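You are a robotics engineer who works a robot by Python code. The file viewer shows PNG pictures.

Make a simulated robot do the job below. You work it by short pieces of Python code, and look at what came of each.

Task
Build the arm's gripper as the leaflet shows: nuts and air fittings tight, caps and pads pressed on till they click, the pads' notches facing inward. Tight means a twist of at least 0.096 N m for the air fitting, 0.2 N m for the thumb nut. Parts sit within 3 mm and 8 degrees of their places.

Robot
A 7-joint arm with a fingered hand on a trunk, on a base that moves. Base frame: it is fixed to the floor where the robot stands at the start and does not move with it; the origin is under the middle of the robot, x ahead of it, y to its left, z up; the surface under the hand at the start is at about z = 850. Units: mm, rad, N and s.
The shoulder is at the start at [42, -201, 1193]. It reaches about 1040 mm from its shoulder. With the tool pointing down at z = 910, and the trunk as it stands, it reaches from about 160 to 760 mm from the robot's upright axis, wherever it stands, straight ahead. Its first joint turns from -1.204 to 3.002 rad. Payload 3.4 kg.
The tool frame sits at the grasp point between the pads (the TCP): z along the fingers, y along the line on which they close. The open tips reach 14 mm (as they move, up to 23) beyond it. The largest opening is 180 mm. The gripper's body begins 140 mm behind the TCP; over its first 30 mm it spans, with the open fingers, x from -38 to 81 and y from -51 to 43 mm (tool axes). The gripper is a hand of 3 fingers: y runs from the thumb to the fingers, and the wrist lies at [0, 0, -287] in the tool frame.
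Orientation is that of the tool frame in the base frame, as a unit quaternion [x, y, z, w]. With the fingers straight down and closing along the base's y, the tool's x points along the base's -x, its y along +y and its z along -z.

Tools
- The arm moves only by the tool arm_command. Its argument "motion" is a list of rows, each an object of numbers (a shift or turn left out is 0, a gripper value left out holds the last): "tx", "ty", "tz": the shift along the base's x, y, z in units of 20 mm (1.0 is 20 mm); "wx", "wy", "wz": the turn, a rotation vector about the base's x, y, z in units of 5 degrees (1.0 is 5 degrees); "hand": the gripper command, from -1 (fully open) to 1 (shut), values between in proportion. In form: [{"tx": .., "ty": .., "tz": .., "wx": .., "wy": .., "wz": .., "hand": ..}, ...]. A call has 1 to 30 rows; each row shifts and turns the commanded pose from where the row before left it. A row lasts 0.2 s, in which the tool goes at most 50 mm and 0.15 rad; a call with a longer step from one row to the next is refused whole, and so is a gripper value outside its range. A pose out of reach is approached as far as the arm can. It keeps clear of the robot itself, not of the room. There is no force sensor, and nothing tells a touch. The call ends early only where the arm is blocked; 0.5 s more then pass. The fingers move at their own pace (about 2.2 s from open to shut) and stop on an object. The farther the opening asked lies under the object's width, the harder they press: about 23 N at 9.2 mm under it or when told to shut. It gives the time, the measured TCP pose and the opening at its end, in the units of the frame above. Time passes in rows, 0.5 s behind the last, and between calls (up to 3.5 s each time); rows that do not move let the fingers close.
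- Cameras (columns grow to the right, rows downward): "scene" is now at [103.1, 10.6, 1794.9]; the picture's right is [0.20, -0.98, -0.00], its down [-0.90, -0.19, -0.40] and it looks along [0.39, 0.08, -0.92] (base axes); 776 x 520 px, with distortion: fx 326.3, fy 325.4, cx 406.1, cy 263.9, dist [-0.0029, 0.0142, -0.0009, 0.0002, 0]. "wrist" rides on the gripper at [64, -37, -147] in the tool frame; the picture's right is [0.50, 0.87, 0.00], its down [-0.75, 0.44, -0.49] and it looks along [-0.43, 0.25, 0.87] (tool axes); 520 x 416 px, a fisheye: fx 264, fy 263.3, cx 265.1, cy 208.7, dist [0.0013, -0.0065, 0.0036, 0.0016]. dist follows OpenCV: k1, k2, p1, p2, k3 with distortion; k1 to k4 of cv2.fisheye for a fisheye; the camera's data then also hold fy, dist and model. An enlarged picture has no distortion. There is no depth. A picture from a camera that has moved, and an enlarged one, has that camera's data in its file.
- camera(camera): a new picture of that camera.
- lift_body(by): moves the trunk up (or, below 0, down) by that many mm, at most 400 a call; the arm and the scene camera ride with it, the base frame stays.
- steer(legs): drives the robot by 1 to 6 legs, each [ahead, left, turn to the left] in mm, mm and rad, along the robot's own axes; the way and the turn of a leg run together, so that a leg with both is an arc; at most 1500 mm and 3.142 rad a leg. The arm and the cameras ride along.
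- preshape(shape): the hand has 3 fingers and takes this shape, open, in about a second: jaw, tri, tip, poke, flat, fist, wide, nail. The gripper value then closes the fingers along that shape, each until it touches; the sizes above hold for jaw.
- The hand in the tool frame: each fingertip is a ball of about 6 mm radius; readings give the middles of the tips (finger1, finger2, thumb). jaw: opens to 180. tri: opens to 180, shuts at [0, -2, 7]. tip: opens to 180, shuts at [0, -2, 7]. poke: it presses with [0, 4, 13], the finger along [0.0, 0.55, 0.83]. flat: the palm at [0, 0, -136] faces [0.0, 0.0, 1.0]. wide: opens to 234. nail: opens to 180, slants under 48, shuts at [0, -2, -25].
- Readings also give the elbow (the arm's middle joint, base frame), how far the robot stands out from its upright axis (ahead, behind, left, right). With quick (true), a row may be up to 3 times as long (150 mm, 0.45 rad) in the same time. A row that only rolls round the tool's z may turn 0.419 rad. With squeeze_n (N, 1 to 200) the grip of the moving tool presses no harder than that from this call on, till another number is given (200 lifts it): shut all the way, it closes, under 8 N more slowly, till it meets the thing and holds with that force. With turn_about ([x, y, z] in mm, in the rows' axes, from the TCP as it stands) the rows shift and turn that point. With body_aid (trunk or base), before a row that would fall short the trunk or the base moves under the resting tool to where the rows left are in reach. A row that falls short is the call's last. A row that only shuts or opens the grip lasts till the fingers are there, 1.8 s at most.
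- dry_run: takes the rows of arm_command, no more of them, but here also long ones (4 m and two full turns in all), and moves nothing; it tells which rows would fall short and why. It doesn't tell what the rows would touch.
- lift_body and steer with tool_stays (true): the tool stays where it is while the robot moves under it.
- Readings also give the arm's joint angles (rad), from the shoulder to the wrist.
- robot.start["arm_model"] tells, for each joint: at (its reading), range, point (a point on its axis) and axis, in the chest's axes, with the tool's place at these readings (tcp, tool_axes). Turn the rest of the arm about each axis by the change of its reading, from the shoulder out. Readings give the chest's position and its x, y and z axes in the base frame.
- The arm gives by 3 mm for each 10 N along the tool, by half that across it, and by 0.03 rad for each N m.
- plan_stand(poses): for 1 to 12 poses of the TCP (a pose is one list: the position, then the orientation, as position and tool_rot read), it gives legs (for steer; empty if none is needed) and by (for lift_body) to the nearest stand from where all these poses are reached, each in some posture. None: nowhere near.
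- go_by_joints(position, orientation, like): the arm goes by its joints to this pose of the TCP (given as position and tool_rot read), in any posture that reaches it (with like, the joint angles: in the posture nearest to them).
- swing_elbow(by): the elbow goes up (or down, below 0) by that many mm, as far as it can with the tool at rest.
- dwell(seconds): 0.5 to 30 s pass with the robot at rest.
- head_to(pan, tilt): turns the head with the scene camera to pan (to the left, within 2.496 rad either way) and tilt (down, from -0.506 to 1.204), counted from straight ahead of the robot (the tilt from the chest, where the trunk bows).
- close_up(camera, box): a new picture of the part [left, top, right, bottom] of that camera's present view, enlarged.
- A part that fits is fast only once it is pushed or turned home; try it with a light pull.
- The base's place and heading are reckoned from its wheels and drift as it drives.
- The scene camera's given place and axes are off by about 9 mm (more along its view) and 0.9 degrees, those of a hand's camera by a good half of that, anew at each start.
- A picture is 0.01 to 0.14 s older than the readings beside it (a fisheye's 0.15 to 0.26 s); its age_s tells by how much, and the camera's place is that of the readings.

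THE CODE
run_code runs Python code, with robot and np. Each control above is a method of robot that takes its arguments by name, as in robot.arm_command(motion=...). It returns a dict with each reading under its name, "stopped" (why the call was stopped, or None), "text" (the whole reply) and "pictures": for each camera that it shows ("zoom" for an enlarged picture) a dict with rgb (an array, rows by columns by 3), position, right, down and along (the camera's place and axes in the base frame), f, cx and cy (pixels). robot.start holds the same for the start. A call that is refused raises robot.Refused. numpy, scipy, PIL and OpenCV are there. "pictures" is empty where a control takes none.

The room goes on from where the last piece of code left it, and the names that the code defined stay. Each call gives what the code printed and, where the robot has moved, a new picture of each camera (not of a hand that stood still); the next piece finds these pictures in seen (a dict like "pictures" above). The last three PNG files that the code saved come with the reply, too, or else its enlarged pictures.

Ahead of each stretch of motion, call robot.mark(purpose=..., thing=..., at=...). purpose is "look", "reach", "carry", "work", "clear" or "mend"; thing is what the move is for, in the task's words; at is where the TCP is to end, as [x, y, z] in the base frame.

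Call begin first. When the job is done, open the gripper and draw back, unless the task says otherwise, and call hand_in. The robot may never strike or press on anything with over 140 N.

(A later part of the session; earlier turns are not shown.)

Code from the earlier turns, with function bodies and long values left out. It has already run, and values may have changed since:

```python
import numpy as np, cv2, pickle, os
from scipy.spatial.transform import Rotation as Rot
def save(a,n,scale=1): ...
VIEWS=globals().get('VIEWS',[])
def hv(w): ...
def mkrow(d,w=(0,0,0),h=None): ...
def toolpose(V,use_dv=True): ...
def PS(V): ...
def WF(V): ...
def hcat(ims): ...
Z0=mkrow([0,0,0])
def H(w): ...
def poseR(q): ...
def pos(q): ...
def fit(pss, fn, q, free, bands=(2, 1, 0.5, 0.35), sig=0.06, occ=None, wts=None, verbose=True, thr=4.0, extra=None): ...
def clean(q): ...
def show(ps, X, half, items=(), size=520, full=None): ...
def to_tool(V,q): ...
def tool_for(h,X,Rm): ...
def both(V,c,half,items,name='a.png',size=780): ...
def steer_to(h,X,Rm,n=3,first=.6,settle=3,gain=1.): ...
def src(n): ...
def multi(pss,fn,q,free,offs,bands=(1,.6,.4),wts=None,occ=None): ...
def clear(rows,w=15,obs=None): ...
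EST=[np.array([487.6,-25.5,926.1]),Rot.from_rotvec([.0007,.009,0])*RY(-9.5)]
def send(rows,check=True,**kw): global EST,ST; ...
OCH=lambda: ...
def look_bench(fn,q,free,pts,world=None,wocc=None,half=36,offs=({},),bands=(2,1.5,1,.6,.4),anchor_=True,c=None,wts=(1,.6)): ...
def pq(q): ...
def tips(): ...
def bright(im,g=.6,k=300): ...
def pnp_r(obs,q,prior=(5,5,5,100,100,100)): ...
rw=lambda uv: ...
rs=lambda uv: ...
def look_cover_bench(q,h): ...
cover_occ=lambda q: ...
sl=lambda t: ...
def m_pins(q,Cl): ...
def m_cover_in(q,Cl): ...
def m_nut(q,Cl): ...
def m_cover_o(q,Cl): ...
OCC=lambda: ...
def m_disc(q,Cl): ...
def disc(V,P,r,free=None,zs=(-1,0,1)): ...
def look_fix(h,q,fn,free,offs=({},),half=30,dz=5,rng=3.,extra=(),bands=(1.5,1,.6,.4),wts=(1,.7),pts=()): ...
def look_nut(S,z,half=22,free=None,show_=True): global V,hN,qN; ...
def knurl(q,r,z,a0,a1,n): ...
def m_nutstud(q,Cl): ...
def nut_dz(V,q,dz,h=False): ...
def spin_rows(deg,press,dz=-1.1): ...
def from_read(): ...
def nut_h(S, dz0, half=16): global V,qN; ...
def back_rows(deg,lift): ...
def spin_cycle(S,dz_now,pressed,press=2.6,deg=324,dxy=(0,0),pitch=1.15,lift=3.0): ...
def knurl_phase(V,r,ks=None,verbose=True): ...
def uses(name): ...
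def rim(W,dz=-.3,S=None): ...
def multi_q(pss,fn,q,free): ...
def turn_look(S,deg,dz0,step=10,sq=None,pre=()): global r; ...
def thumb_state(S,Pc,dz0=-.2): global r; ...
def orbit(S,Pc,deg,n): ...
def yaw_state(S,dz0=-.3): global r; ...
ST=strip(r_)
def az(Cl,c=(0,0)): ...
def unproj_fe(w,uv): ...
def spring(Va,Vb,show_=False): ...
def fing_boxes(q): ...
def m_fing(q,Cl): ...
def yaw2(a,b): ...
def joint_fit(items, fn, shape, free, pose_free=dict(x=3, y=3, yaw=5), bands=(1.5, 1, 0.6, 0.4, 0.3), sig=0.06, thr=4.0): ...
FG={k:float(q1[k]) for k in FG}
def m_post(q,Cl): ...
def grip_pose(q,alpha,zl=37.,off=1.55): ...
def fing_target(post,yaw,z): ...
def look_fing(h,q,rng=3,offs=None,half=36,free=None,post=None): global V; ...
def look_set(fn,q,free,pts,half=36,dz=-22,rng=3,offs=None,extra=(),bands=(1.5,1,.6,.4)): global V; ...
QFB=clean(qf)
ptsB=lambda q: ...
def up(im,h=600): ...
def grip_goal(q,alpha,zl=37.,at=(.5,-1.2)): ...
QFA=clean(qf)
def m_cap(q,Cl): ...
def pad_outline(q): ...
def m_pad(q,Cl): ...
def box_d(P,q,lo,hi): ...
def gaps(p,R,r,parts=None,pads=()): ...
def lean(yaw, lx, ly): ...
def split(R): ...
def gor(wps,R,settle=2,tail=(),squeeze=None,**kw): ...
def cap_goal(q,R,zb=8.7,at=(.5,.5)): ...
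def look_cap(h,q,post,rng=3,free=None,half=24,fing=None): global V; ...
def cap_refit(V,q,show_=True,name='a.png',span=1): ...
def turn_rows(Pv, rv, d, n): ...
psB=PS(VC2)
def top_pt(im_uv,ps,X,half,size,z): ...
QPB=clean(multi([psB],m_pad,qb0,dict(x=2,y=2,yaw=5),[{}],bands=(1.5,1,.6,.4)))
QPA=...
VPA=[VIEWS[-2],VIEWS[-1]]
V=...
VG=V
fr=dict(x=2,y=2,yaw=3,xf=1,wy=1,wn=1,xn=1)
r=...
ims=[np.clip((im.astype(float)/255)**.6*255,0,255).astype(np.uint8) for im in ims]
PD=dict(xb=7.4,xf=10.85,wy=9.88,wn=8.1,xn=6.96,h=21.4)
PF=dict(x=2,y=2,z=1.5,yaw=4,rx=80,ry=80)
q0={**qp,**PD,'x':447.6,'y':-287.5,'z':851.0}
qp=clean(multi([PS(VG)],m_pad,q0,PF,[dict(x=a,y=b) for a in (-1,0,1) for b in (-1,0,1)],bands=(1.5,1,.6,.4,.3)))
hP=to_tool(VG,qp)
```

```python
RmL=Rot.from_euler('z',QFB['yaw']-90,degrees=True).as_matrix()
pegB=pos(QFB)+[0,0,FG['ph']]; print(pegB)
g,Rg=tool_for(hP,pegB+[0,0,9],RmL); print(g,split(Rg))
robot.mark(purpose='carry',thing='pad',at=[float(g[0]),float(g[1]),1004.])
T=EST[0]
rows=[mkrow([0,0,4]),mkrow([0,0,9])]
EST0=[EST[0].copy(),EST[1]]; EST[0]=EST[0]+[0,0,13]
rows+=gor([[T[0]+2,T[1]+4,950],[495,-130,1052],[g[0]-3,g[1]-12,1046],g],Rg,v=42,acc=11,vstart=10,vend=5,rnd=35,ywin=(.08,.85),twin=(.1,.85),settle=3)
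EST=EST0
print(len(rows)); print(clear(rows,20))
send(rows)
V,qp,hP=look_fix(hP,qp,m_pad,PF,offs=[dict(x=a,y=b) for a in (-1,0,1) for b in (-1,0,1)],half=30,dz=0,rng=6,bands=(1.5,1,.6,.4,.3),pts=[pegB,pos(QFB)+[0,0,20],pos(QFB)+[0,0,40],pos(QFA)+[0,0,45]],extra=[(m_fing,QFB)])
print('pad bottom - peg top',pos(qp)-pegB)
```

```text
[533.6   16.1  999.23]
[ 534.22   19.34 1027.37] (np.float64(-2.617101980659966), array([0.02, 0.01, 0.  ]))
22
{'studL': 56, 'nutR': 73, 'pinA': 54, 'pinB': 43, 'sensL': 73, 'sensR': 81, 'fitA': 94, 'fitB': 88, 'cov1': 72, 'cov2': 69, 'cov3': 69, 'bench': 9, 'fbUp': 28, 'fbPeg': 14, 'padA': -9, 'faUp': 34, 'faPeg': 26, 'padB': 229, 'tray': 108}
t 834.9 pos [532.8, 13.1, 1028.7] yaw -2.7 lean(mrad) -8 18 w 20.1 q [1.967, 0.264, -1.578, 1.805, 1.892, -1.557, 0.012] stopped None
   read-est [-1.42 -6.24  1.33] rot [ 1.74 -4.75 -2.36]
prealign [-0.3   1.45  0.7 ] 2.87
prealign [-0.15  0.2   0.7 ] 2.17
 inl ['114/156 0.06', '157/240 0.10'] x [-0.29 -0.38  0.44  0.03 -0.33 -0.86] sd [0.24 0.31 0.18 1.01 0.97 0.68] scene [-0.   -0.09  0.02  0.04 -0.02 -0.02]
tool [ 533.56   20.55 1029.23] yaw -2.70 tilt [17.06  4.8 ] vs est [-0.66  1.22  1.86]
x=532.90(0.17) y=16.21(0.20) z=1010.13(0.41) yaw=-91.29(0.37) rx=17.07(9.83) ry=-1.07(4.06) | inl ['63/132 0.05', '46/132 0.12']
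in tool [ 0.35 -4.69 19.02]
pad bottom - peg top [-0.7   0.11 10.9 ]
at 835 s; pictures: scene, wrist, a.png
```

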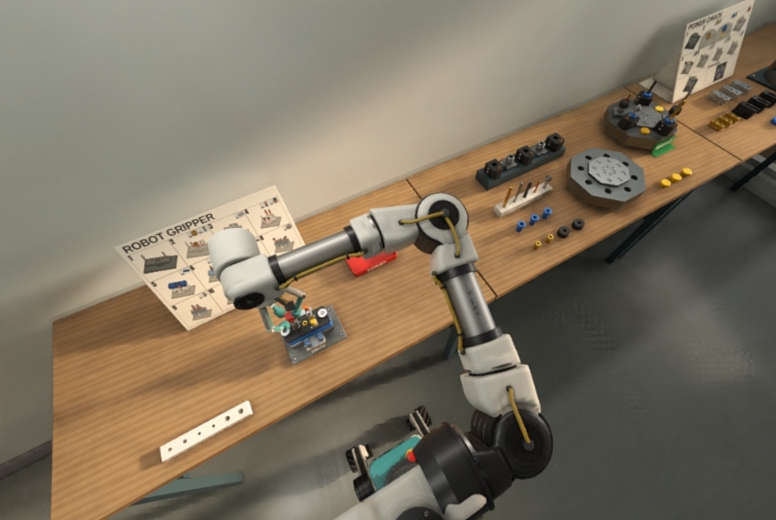

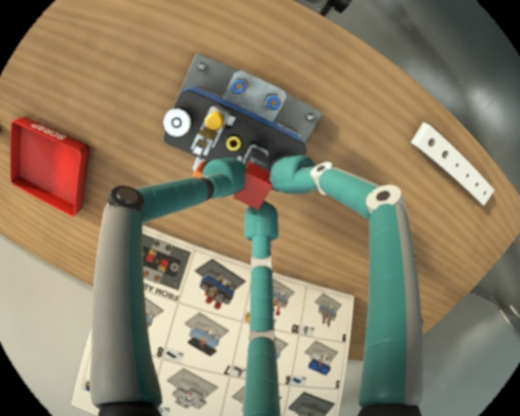

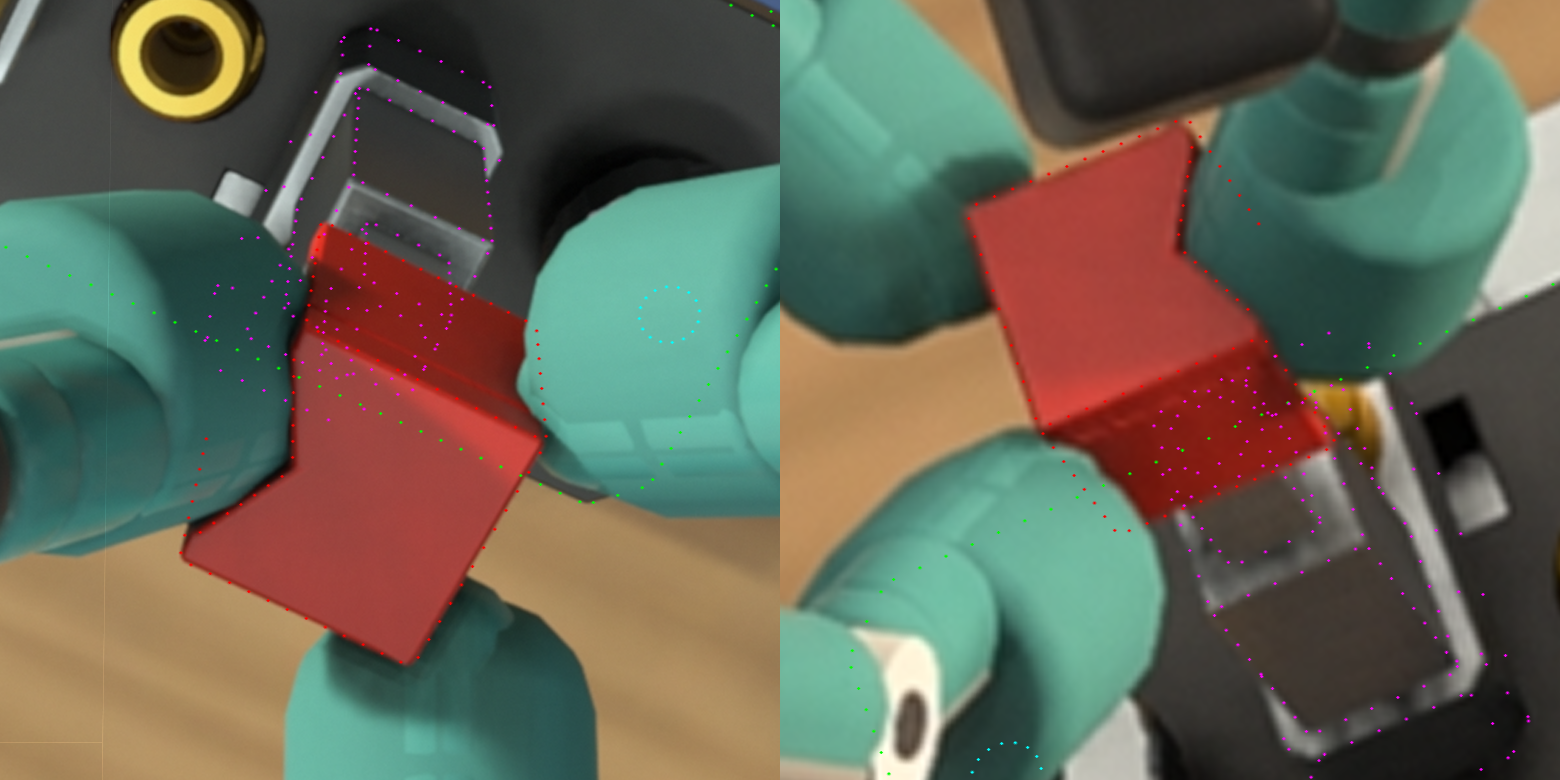

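```python
def refit_fing(V,q,free=dict(x=1,y=1,z=.3,yaw=2,rx=20,ry=20)):
    r=clean(multi([PS(V),V['SS']],m_fing,q,free,[dict(x=a,y=b) for a in (-.7,0,.7) for b in (-.7,0,.7)],bands=(1,.6,.4),wts=[1,.8]))
    return r,pos(r)+poseR(r)@np.array([0,0,FG['ph']])
qf,pegB=refit_fing(V,QFB); print(pq(qf),pegB)
best=[]
for dd in (-1.5,0,1.5):
    C=PS(V)[0]['position']; u=(pos(qp)-C)/np.linalg.norm(pos(qp)-C); p=pos(qp)+u*dd
    r=fit([PS(V),V['SS']],m_pad,{**qp,'x':p[0],'y':p[1],'z':p[2]},dict(x=2,y=2,z=3,yaw=3,rx=80,ry=80),bands=(1,.6,.4,.3),wts=[1,.9])
both(V,pegB-[0,0,3],22,[(m_pad,qp),(m_fing,qf)])
```

```text
x=533.90(0.10) y=15.84(0.08) z=942.75(0.25) yaw=-0.53(0.32) rx=-6.12(2.54) ry=-20.23(2.68) | inl ['59/296 0.10', '61/296 0.10']
{'x': 533.9, 'y': 15.84, 'z': 942.75, 'yaw': -0.53, 'rx': -6.12, 'ry': -20.23} [532.75  16.19 999.32]
x=532.94(0.16) y=15.90(0.21) z=1009.98(0.39) yaw=-91.29(0.35) rx=0.94(10.41) ry=-3.35(3.82) | inl ['66/132 0.08', '45/132 0.09']
x=532.97(0.16) y=15.93(0.22) z=1009.90(0.39) yaw=-91.27(0.35) rx=1.59(10.73) ry=-3.24(3.77) | inl ['66/132 0.08', '46/132 0.09']
x=533.00(0.16) y=15.95(0.22) z=1009.83(0.39) yaw=-91.26(0.35) rx=1.63(10.92) ry=-3.08(3.75) | inl ['66/132 0.08', '47/132 0.09']
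at 835 s; pictures: a.png
```

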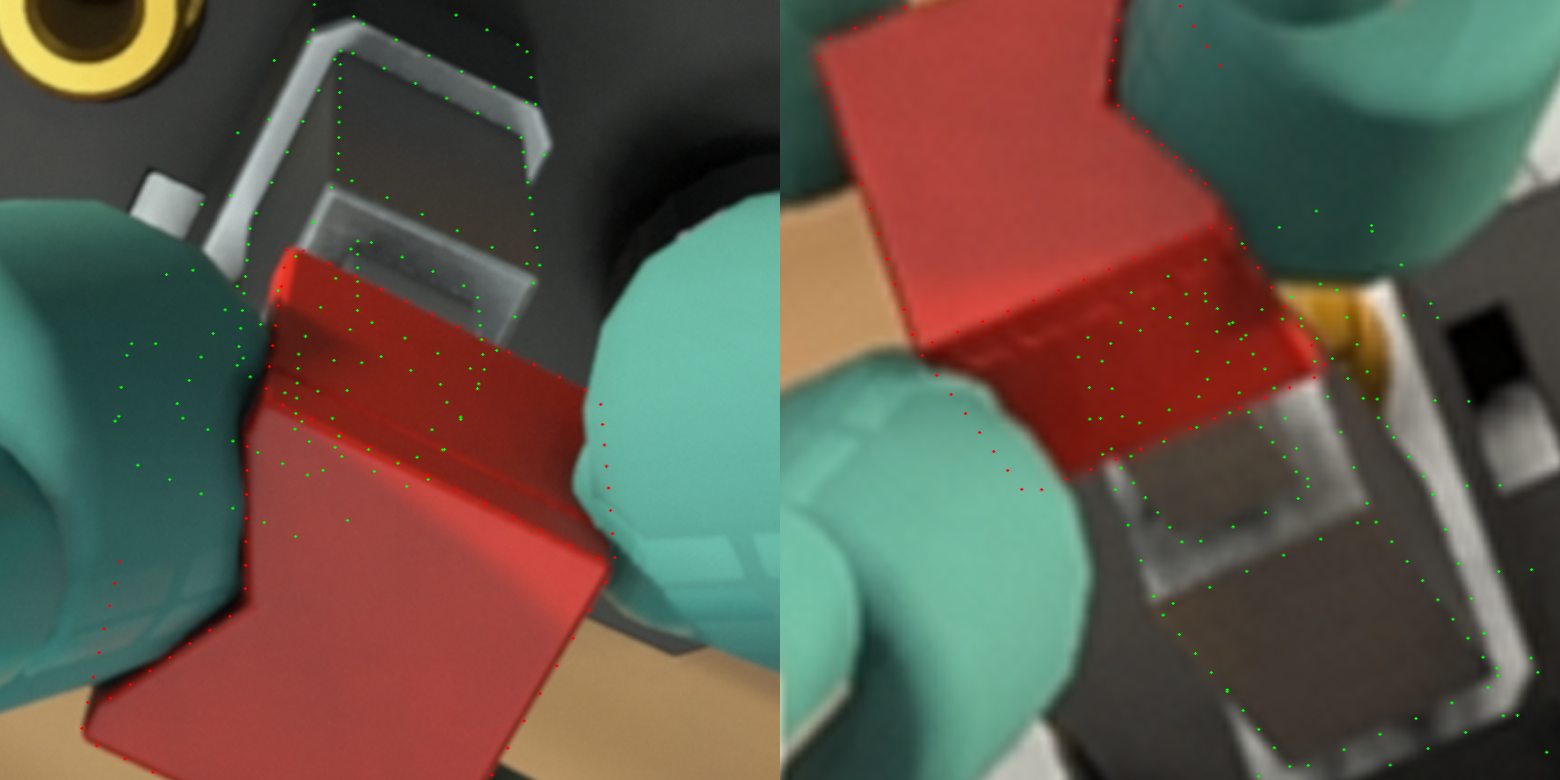

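```python
Vs=[v for v in VIEWS[-8:] if abs(toolpose(v)[0][2]-1018.9)<1][0]
for q0 in (QFB,{**QFB,'ry':-15,'x':533.9},{**QFB,'ry':10}):
    r=fit([PS(V),V['SS'],PS(Vs)],m_fing,q0,dict(x=1,y=1,z=.3,yaw=2,rx=20,ry=20),bands=(.8,.6,.4,.3),wts=[1,.8,1]); r=clean(r); print(pos(r)+poseR(r)@np.array([0,0,FG['ph']]))
qf=clean(fit([PS(V),V['SS'],PS(Vs)],m_fing,QFB,dict(x=1,y=1,z=.3,yaw=2,rx=20,ry=20),bands=(.8,.6,.4,.3),wts=[1,.8,1]))
X=pos(QFB)+[0,0,42]
save(hcat([show(PS(Vs),X,22,[(m_fing,qf)],size=780,full=WF(Vs)),show(PS(V),X,18,[(m_fing,qf)],size=780,full=WF(V))]),'a.png')
```

```text
x=533.51(0.08) y=15.89(0.06) z=942.71(0.19) yaw=-0.41(0.21) rx=-4.77(1.78) ry=2.43(2.09) | inl ['56/296 0.11', '59/296 0.10', '78/296 0.09']
[533.65  16.16 999.28]
x=533.79(0.08) y=15.85(0.06) z=942.66(0.19) yaw=-0.51(0.22) rx=-7.48(1.80) ry=-12.87(2.19) | inl ['56/296 0.10', '60/296 0.10', '74/296 0.09']
[533.06  16.27 999.24]
x=533.50(0.08) y=15.89(0.06) z=942.70(0.19) yaw=-0.41(0.21) rx=-4.66(1.79) ry=2.69(2.08) | inl ['56/296 0.11', '58/296 0.09', '77/296 0.09']
[533.65  16.16 999.28]
x=533.51(0.08) y=15.89(0.06) z=942.71(0.19) yaw=-0.41(0.21) rx=-4.77(1.78) ry=2.43(2.09) | inl ['56/296 0.11', '59/296 0.10', '78/296 0.09']
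at 835 s; pictures: a.png
```

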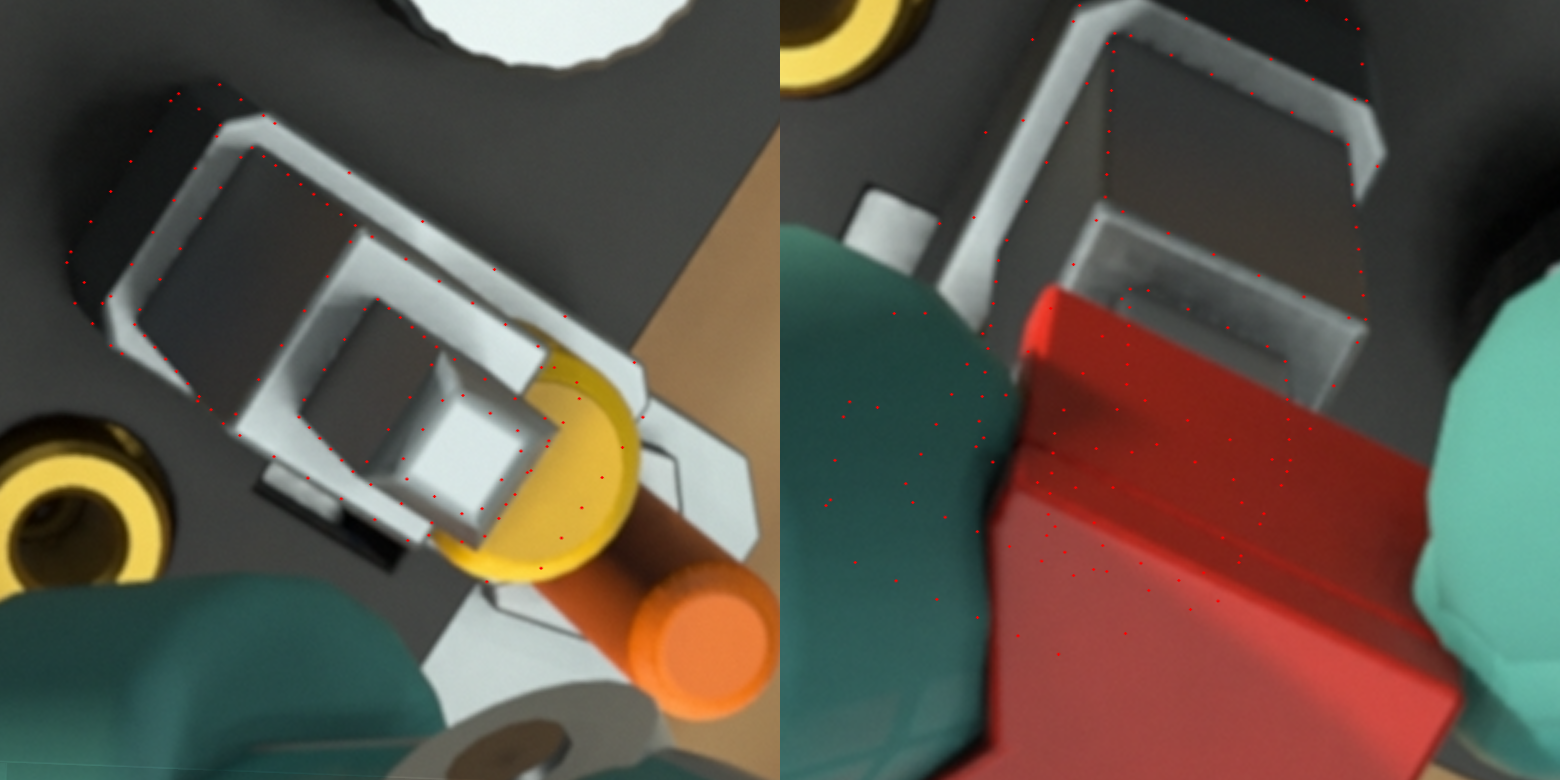

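```python
QFB=dict(qf); pegB=pos(QFB)+poseR(QFB)@np.array([0,0,FG['ph']])
qp.update(x=532.95,y=16.03,z=1009.95,rx=7,ry=-3); hP=to_tool(V,qp)
RmL=Rot.from_euler('z',QFB['yaw']-90,degrees=True).as_matrix()
def look_pad(h,q,peg,fing,rng=3,free=None,half=24):
    global V
    V,q,h=look_fix(h,q,m_pad,free or PF,offs=[dict(x=a,y=b) for a in (-1,0,1) for b in (-1,0,1)],half=half,dz=-6,rng=rng,wts=(1,.85),bands=(1.2,.8,.6,.4,.3),pts=[peg,pos(q)+[0,0,20],pos(fing)+[0,0,25]],extra=[(m_fing,fing)])
    print('pad bottom - peg top',np.round(pos(q)-peg,2)); return q,h
steer_to(hP,pegB+[0,0,1.5],RmL,n=3,first=.6,settle=3)
qp,hP=look_pad(hP,qp,pegB,QFB)
```

```text
t 836.2 pos [535.3, 13.0, 1017.9] yaw -1.8 lean(mrad) -18 4 w 20.2 q [1.953, 0.253, -1.588, 1.794, 1.885, -1.562, -0.005] stopped None
   read-est [ 1.05 -7.83 -2.13] rot [-5.65  9.97 -0.12]
prealign [ 0.55 -0.85 -0.7 ] 2.31
 inl ['121/161 0.07', '157/240 0.10'] x [-0.32  0.13  0.12 -0.65 -0.56 -0.58] sd [0.24 0.32 0.18 1.05 0.95 0.73] scene [-0.01 -0.04 -0.01  0.02 -0.03 -0.04]
tool [ 534.58   19.97 1019.46] yaw -1.84 tilt [ 6.13 15.73] vs est [ 0.34 -0.86 -0.57]
x=533.82(0.16) y=15.29(0.19) z=1000.43(0.42) yaw=-90.59(0.35) rx=-0.08(9.07) ry=3.35(4.01) | inl ['66/132 0.05', '20/132 0.12']
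in tool [ 0.31 -4.81 19.01]
pad bottom - peg top [ 0.18 -0.87  1.15]
at 836 s; pictures: scene, wrist, a.png
```

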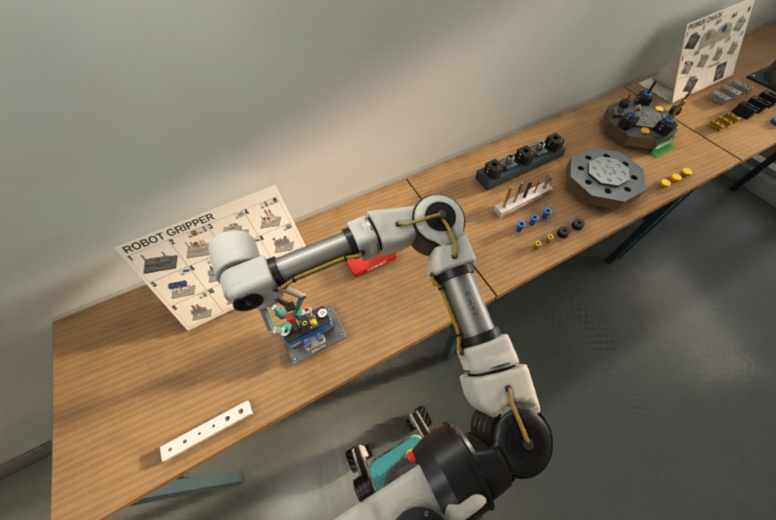

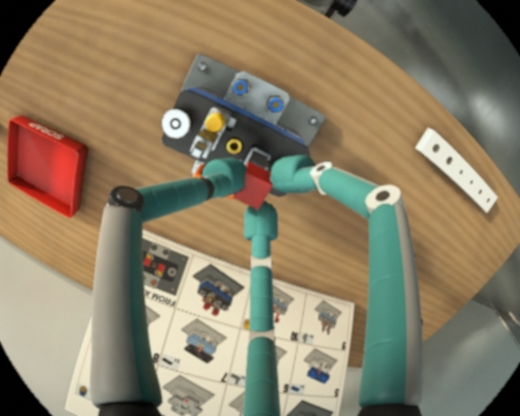

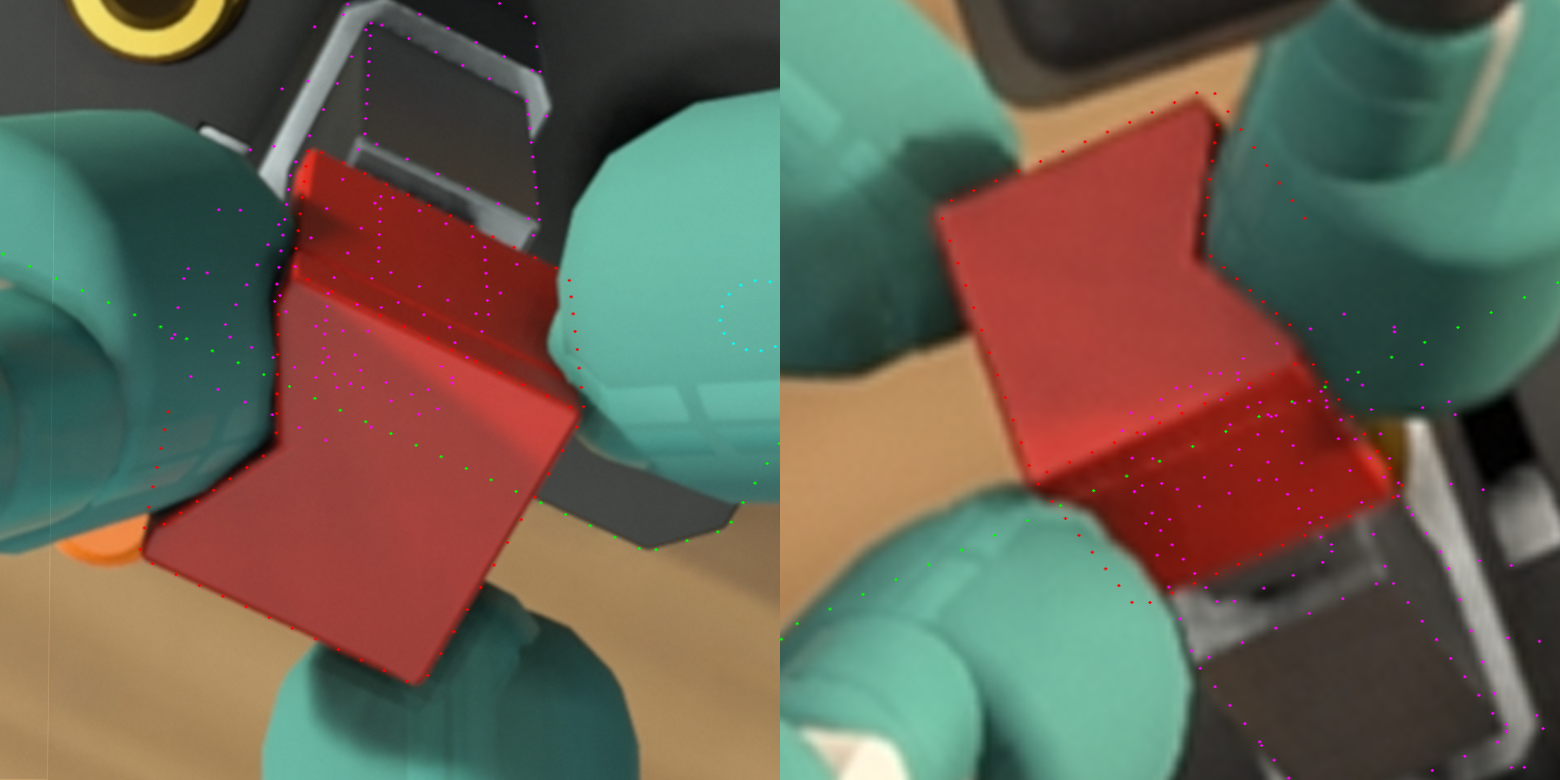

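```python
z0=EST[0][2]
send([mkrow([-.35,.7,-.3]),mkrow([0,0,-2.]),mkrow([0,0,-3.]),Z0,Z0])
qp,hP=look_pad(hP,qp,pegB,QFB)
print(ST['fingertips'])
```

```text
t 837.4 pos [532.0, 13.3, 1013.8] yaw -1.8 lean(mrad) -18 4 w 20.1 q [1.946, 0.253, -1.592, 1.799, 1.878, -1.557, 0.0] stopped None
   read-est [-2.23 -7.37 -0.36] rot [-1.84  2.2   0.07]
prealign [-0.15  0.2  -0.7 ] 2.24
 inl ['119/177 0.09', '167/242 0.09'] x [-0.4   0.21  0.58 -0.35 -0.49  0.4 ] sd [0.23 0.29 0.17 0.96 0.94 0.74] scene [ 0.03  0.07  0.01  0.01 -0.04 -0.05]
tool [ 533.74   21.05 1014.06] yaw -1.81 tilt [ 4.79 15.8 ] vs est [-0.49  0.39 -0.1 ]
x=532.91(0.14) y=15.77(0.24) z=995.39(0.34) yaw=-90.83(0.36) rx=-19.53(11.59) ry=2.99(3.63) | inl ['64/132 0.06', '44/132 0.08']
in tool [ 0.37 -5.39 18.66]
pad bottom - peg top [-0.74 -0.39 -3.9 ]
[[13.0, 5.4, 6.5], [-12.5, 6.9, 7.3], [-0.4, -16.1, 7.2]]
at 837 s; pictures: scene, wrist, a.png
```

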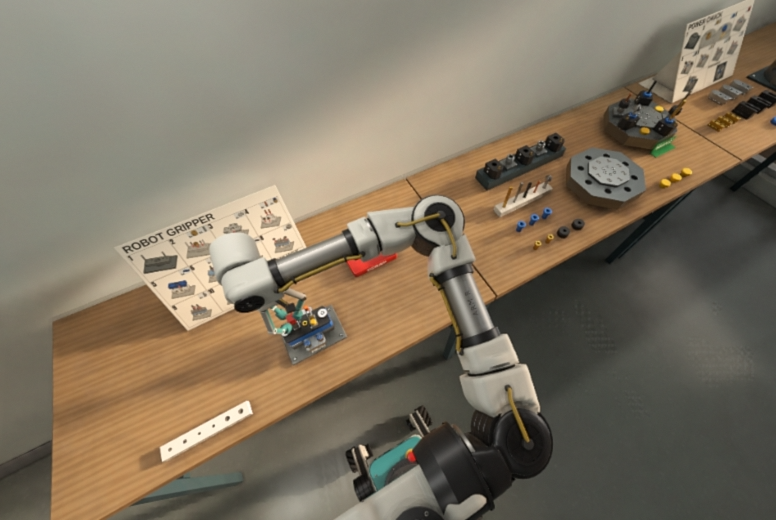

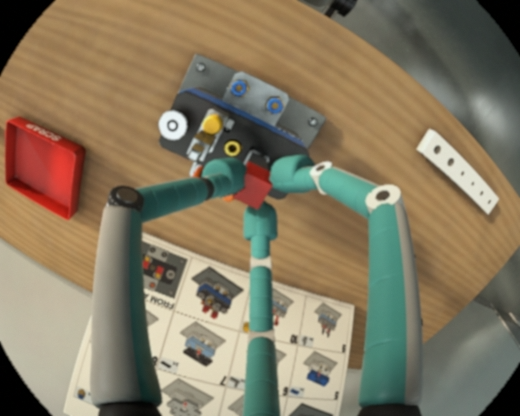

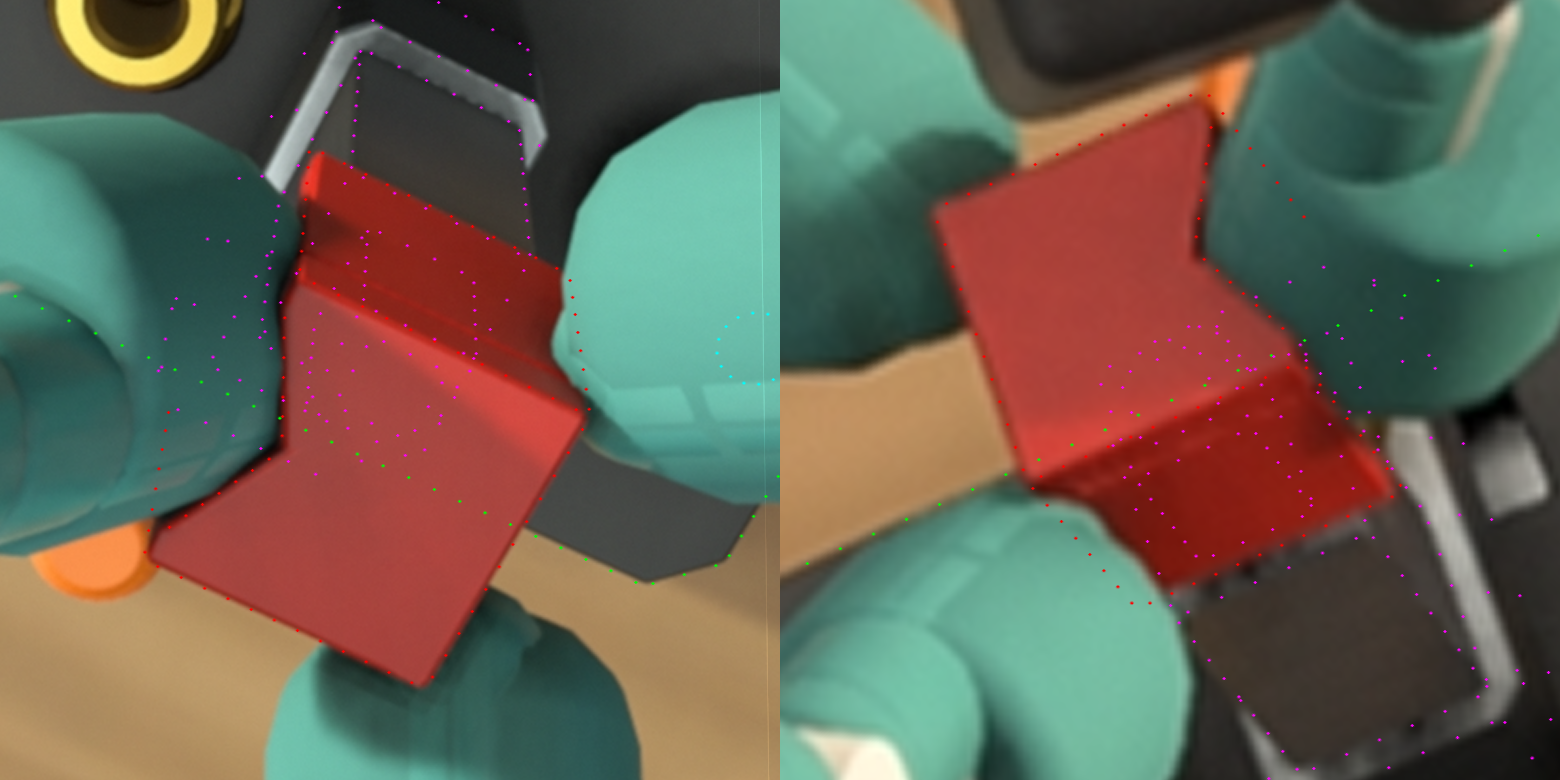

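```python
robot.mark(purpose='work',thing='pad',at=[534,21,1003])
z0=EST[0][2]; r0=ST['position'][2]
send([mkrow([.3,0,-3.]),mkrow([0,0,-3.3]),mkrow([0,0,-2.7]),Z0,Z0],squeeze_n=12)
qp,hP=look_pad(hP,qp,pegB,QFB)
print('went',z0-EST[0][2],r0-ST['position'][2],ST['fingertips'])
```

```text
t 838.8 pos [534.2, 13.6, 1004.6] yaw -1.8 lean(mrad) -18 4 w 19.7 q [1.932, 0.255, -1.6, 1.806, 1.861, -1.546, 0.002] stopped None
   read-est [ 0.16 -7.45 -0.46] rot [-0.51  2.13 -0.37]
prealign [ 0.9 -1.2 -0.7] 2.35
 inl ['140/170 0.08', '173/241 0.09'] x [ 0.59 -0.11 -0.31  0.98  1.46 -0.3 ] sd [0.22 0.26 0.14 0.86 0.93 0.71] scene [ 0.08 -0.04 -0.02  0.01 -0.07 -0.05]
tool [ 535.32   19.87 1003.99] yaw -1.96 tilt [ 6.3  16.59] vs est [ 1.28 -1.18 -1.07]
x=533.83(0.17) y=16.36(0.22) z=984.99(0.44) yaw=-83.41(0.38) rx=-12.59(11.12) ry=-6.79(4.34) | inl ['61/132 0.06', '19/132 0.13']
in tool [ 1.05 -3.67 19.  ]
pad bottom - peg top [  0.18   0.2  -14.3 ]
went 10.07192048068896 9.199999999999932 [[13.0, 5.4, 6.5], [-11.9, 3.5, 6.8], [0.1, -14.5, 6.5]]
at 839 s; pictures: scene, wrist, a.png
```

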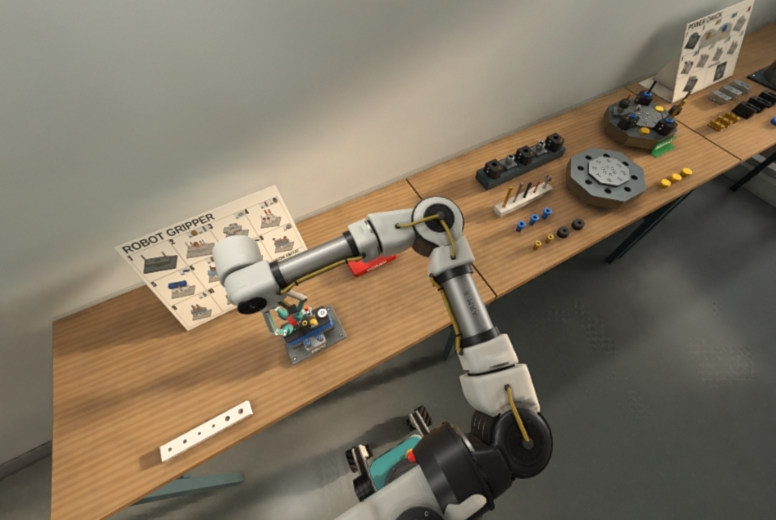

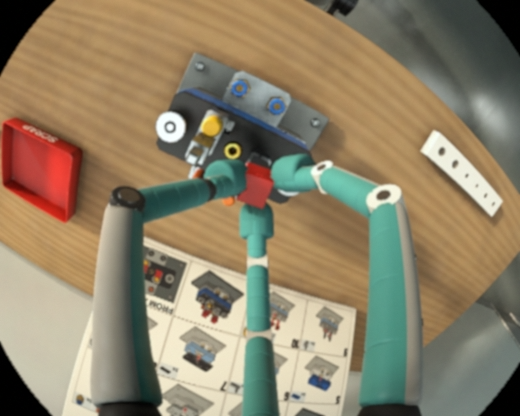

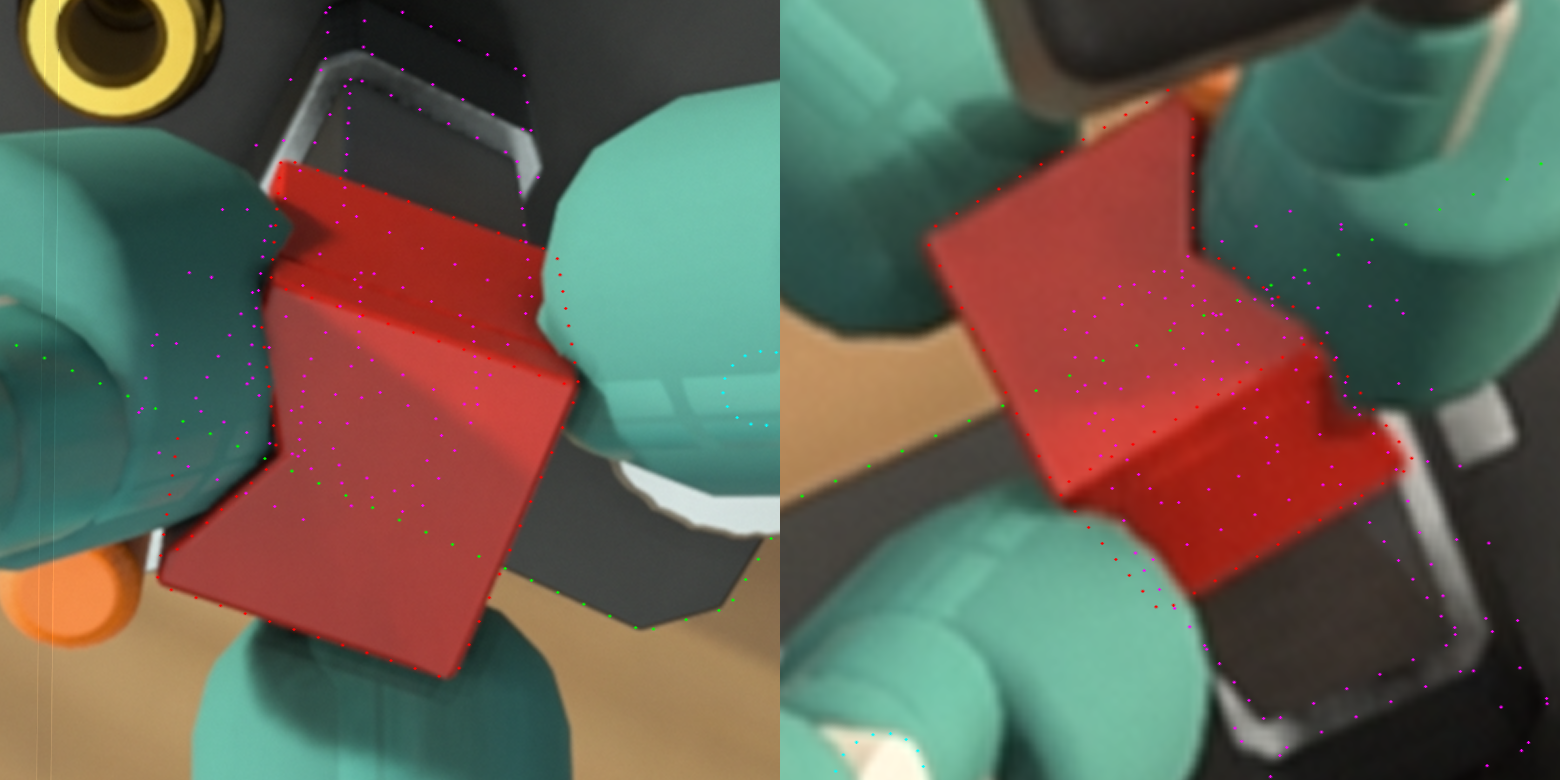

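```python
send(turn_rows(pos(qp),[0,0,np.radians(-7.5)],[-.2,-.1,0],3)+[Z0,Z0])
qp,hP=look_pad(hP,qp,pegB,QFB)
print(ST['fingertips'])
```

```text
t 839.9 pos [534.0, 13.4, 1004.4] yaw -9.2 lean(mrad) -17 7 w 19.0 q [1.937, 0.258, -1.606, 1.808, 1.866, -1.538, 0.127] stopped None
   read-est [-1.57 -6.14  0.41] rot [-0.91  1.79  4.99]
prealign [-0.5  0.2  0.7] 2.03
 inl ['108/161 0.09', '175/244 0.09'] x [ 0.21  0.2   0.07 -0.42  0.19  1.41] sd [0.23 0.26 0.16 0.89 0.93 0.93] scene [-0.02  0.07 -0.02  0.03 -0.11 -0.01]
tool [ 535.21   19.98 1004.73] yaw -9.09 tilt [ 9.45 18.68] vs est [-0.36  0.44  0.74]
x=532.43(0.19) y=17.16(0.19) z=986.21(0.50) yaw=-83.21(0.49) rx=9.63(10.34) ry=-27.88(4.95) | inl ['50/132 0.05', '12/132 0.10']
in tool [ 1.92 -3.34 18.54]
pad bottom - peg top [ -1.21   1.   -13.08]
[[15.0, 4.6, 7.7], [-10.3, 3.7, 5.8], [0.7, -14.0, 5.7]]
at 840 s; pictures: scene, wrist, a.png
```

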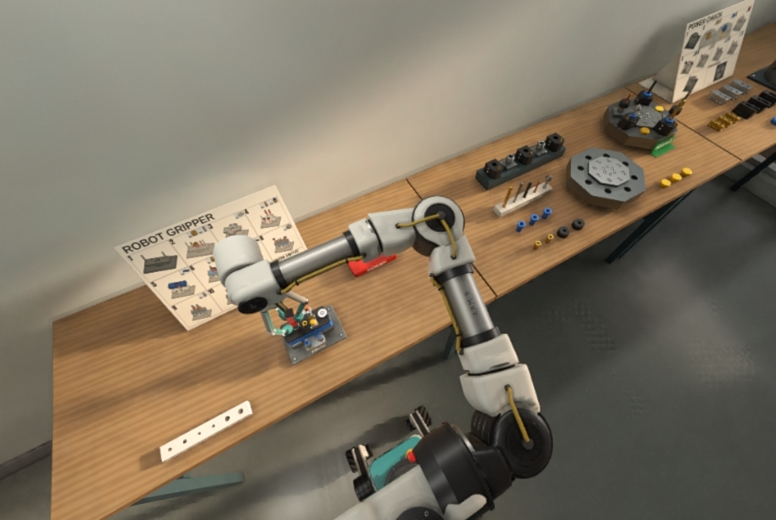

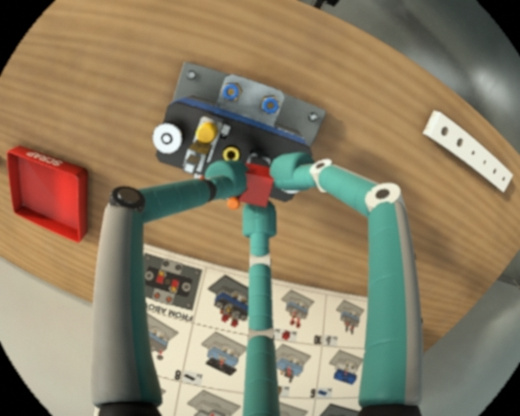

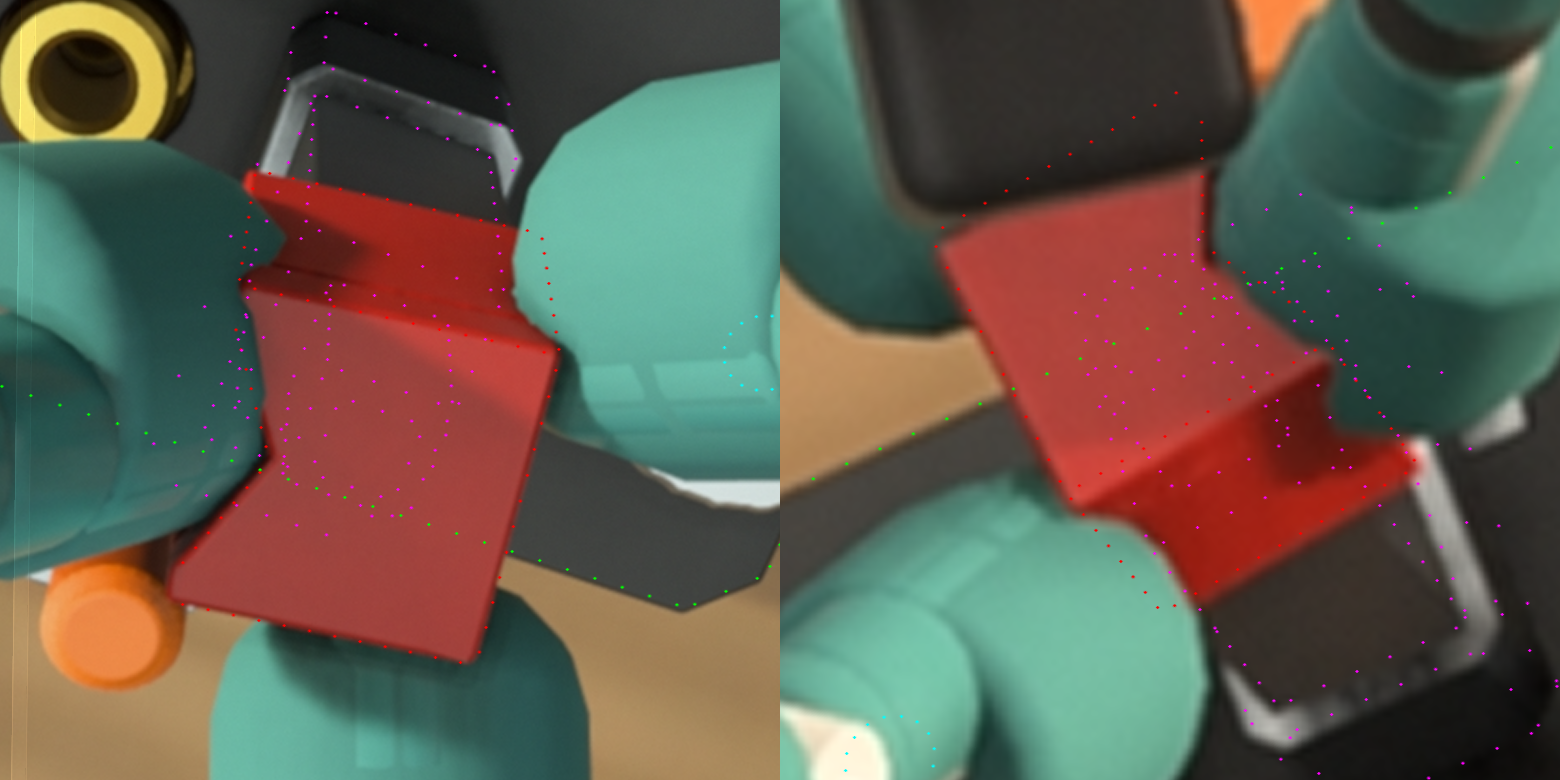

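```python
send(turn_rows(pegB,[0,0,np.radians(3.)],[0,0,0],2)+[Z0,Z0,Z0],squeeze_n=4)
def look_pad(h,q,peg,fing,rng=3,free=None,half=24,yaws=(0,)):
    global V
    V,q,h=look_fix(h,q,m_pad,free or PF,offs=[dict(x=a,y=b,yaw=c) for a in (-1,0,1) for b in (-1,0,1) for c in yaws],half=half,dz=-6,rng=rng,wts=(1,.85),bands=(1.2,.8,.6,.4,.3),pts=[peg,pos(q)+[0,0,20],pos(fing)+[0,0,25]],extra=[(m_fing,fing)])
    print('pad bottom - peg top',np.round(pos(q)-peg,2)); return q,h
qp.update(x=533.5,y=16.3,z=985.6,yaw=-88,rx=0,ry=0)
qp,hP=look_pad(None,qp,pegB,QFB,yaws=(-8,-4,0,4))
print(ST['fingertips'])
```

```text
t 841.1 pos [534.2, 13.7, 1003.7] yaw -6.4 lean(mrad) -12 7 w 19.5 q [1.934, 0.255, -1.602, 1.808, 1.859, -1.543, 0.084] stopped None
   read-est [-0.8  -6.36 -1.03] rot [-1.88 -7.46 -5.76]
prealign [-0.15  0.55  0.  ] 2.13
 inl ['113/184 0.07', '171/242 0.10'] x [-0.35  0.15 -0.06  0.3  -0.57 -0.71] sd [0.22 0.27 0.14 0.93 0.89 0.72] scene [ 0.06 -0.04 -0.04  0.02 -0.07 -0.07]
tool [ 534.62   20.75 1004.72] yaw -6.39 tilt [ 6.24 11.13] vs est [-0.39  0.7  -0.01]
x=532.63(0.00) y=17.33(0.25) z=985.75(0.18) yaw=-83.70(0.38) rx=-34.80(11.90) ry=-23.23(4.38) | inl ['59/132 0.06', '37/132 0.10']
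in tool [ 1.37 -3.72 18.97]
pad bottom - peg top [ -1.02   1.17 -13.54]
[[13.3, 5.8, 6.6], [-10.4, 5.2, 7.6], [0.5, -15.3, 5.9]]
at 841 s; pictures: scene, wrist, a.png
```

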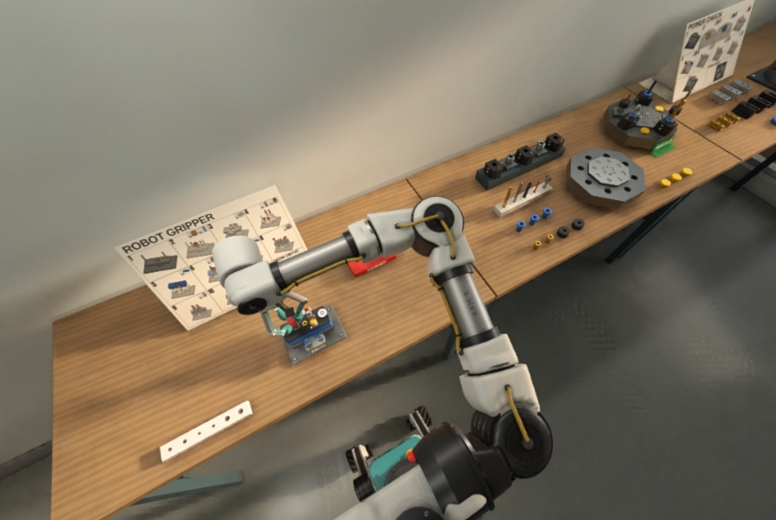

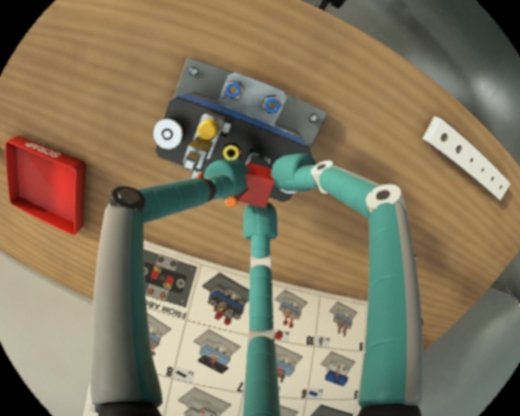

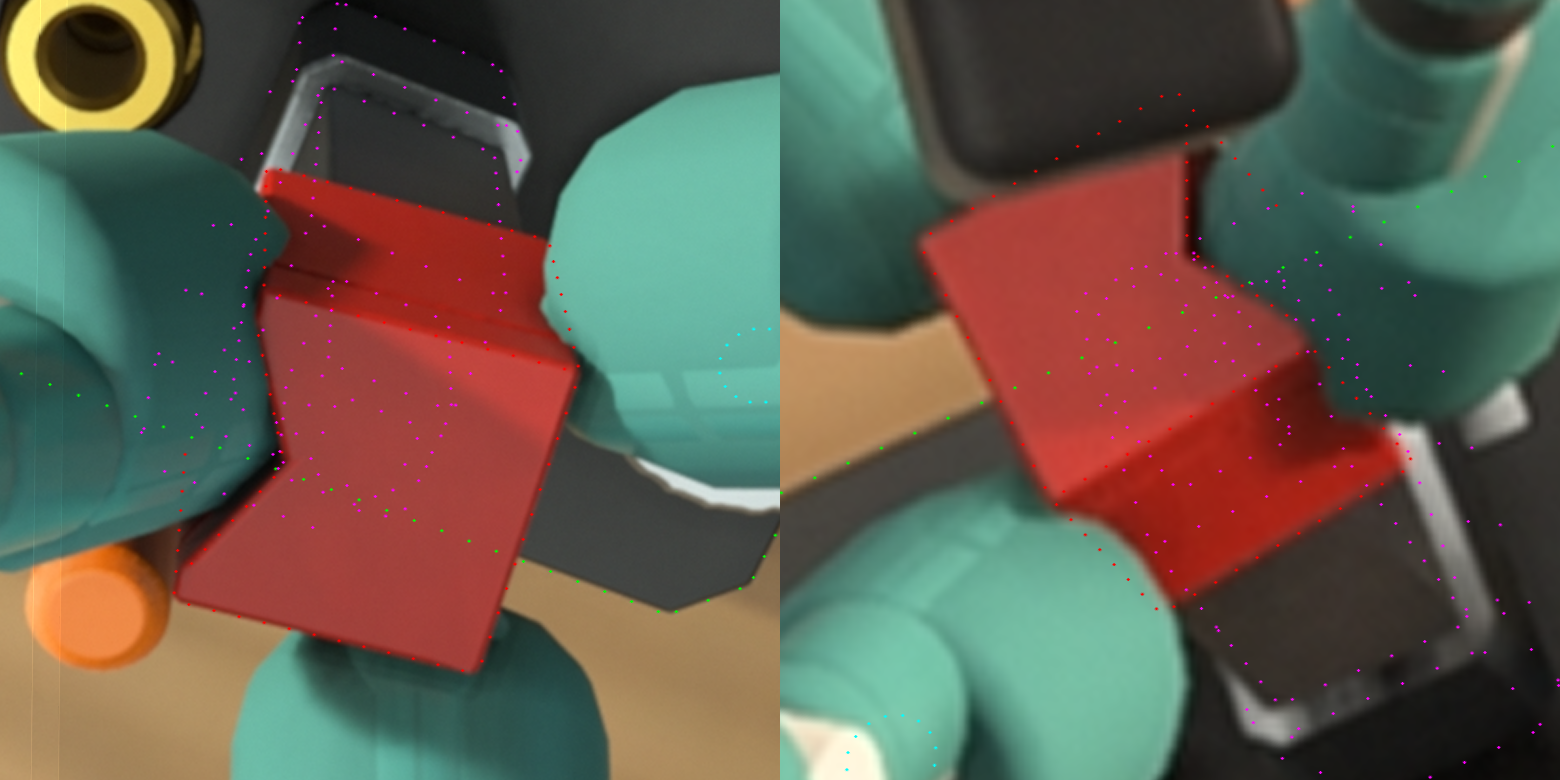

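```python
send(turn_rows(pegB,[0,0,np.radians(-7.)],[.2,-.7,0],3)+[Z0,Z0])
qp.update(x=533.3,y=16.5,z=985.6,yaw=-88,rx=0,ry=0)
qp,hP=look_pad(None,qp,pegB,QFB,yaws=(-4,0,4))
print(ST['fingertips'])
```

```text
t 842.4 pos [534.5, 12.1, 1003.0] yaw -13.1 lean(mrad) -15 10 w 19.7 q [1.941, 0.258, -1.62, 1.81, 1.864, -1.525, 0.194] stopped None
   read-est [-0.87 -7.8  -1.72] rot [2.29 4.66 5.04]
prealign [-0.15 -0.5  -0.7 ] 2.1
 inl ['132/169 0.07', '175/249 0.10'] x [ 0.52  0.35 -0.34 -0.08  0.89  0.02] sd [0.2  0.3  0.12 0.96 0.82 0.67] scene [-0.09  0.02  0.01  0.04 -0.09 -0.07]
tool [ 535.6    19.74 1003.61] yaw -13.14 tilt [ 8.19 15.64] vs est [ 0.24 -0.16 -1.11]
x=533.62(0.19) y=16.87(0.22) z=983.82(0.46) yaw=-89.82(0.46) rx=-26.21(10.86) ry=-43.14(3.90) | inl ['42/132 0.05', '39/132 0.08']
in tool [ 0.94 -3.33 19.79]
pad bottom - peg top [ -0.03   0.71 -15.47]
[[13.3, 5.8, 6.6], [-11.2, 6.5, 6.1], [0.5, -15.3, 5.9]]
at 842 s; pictures: scene, wrist, a.png
```

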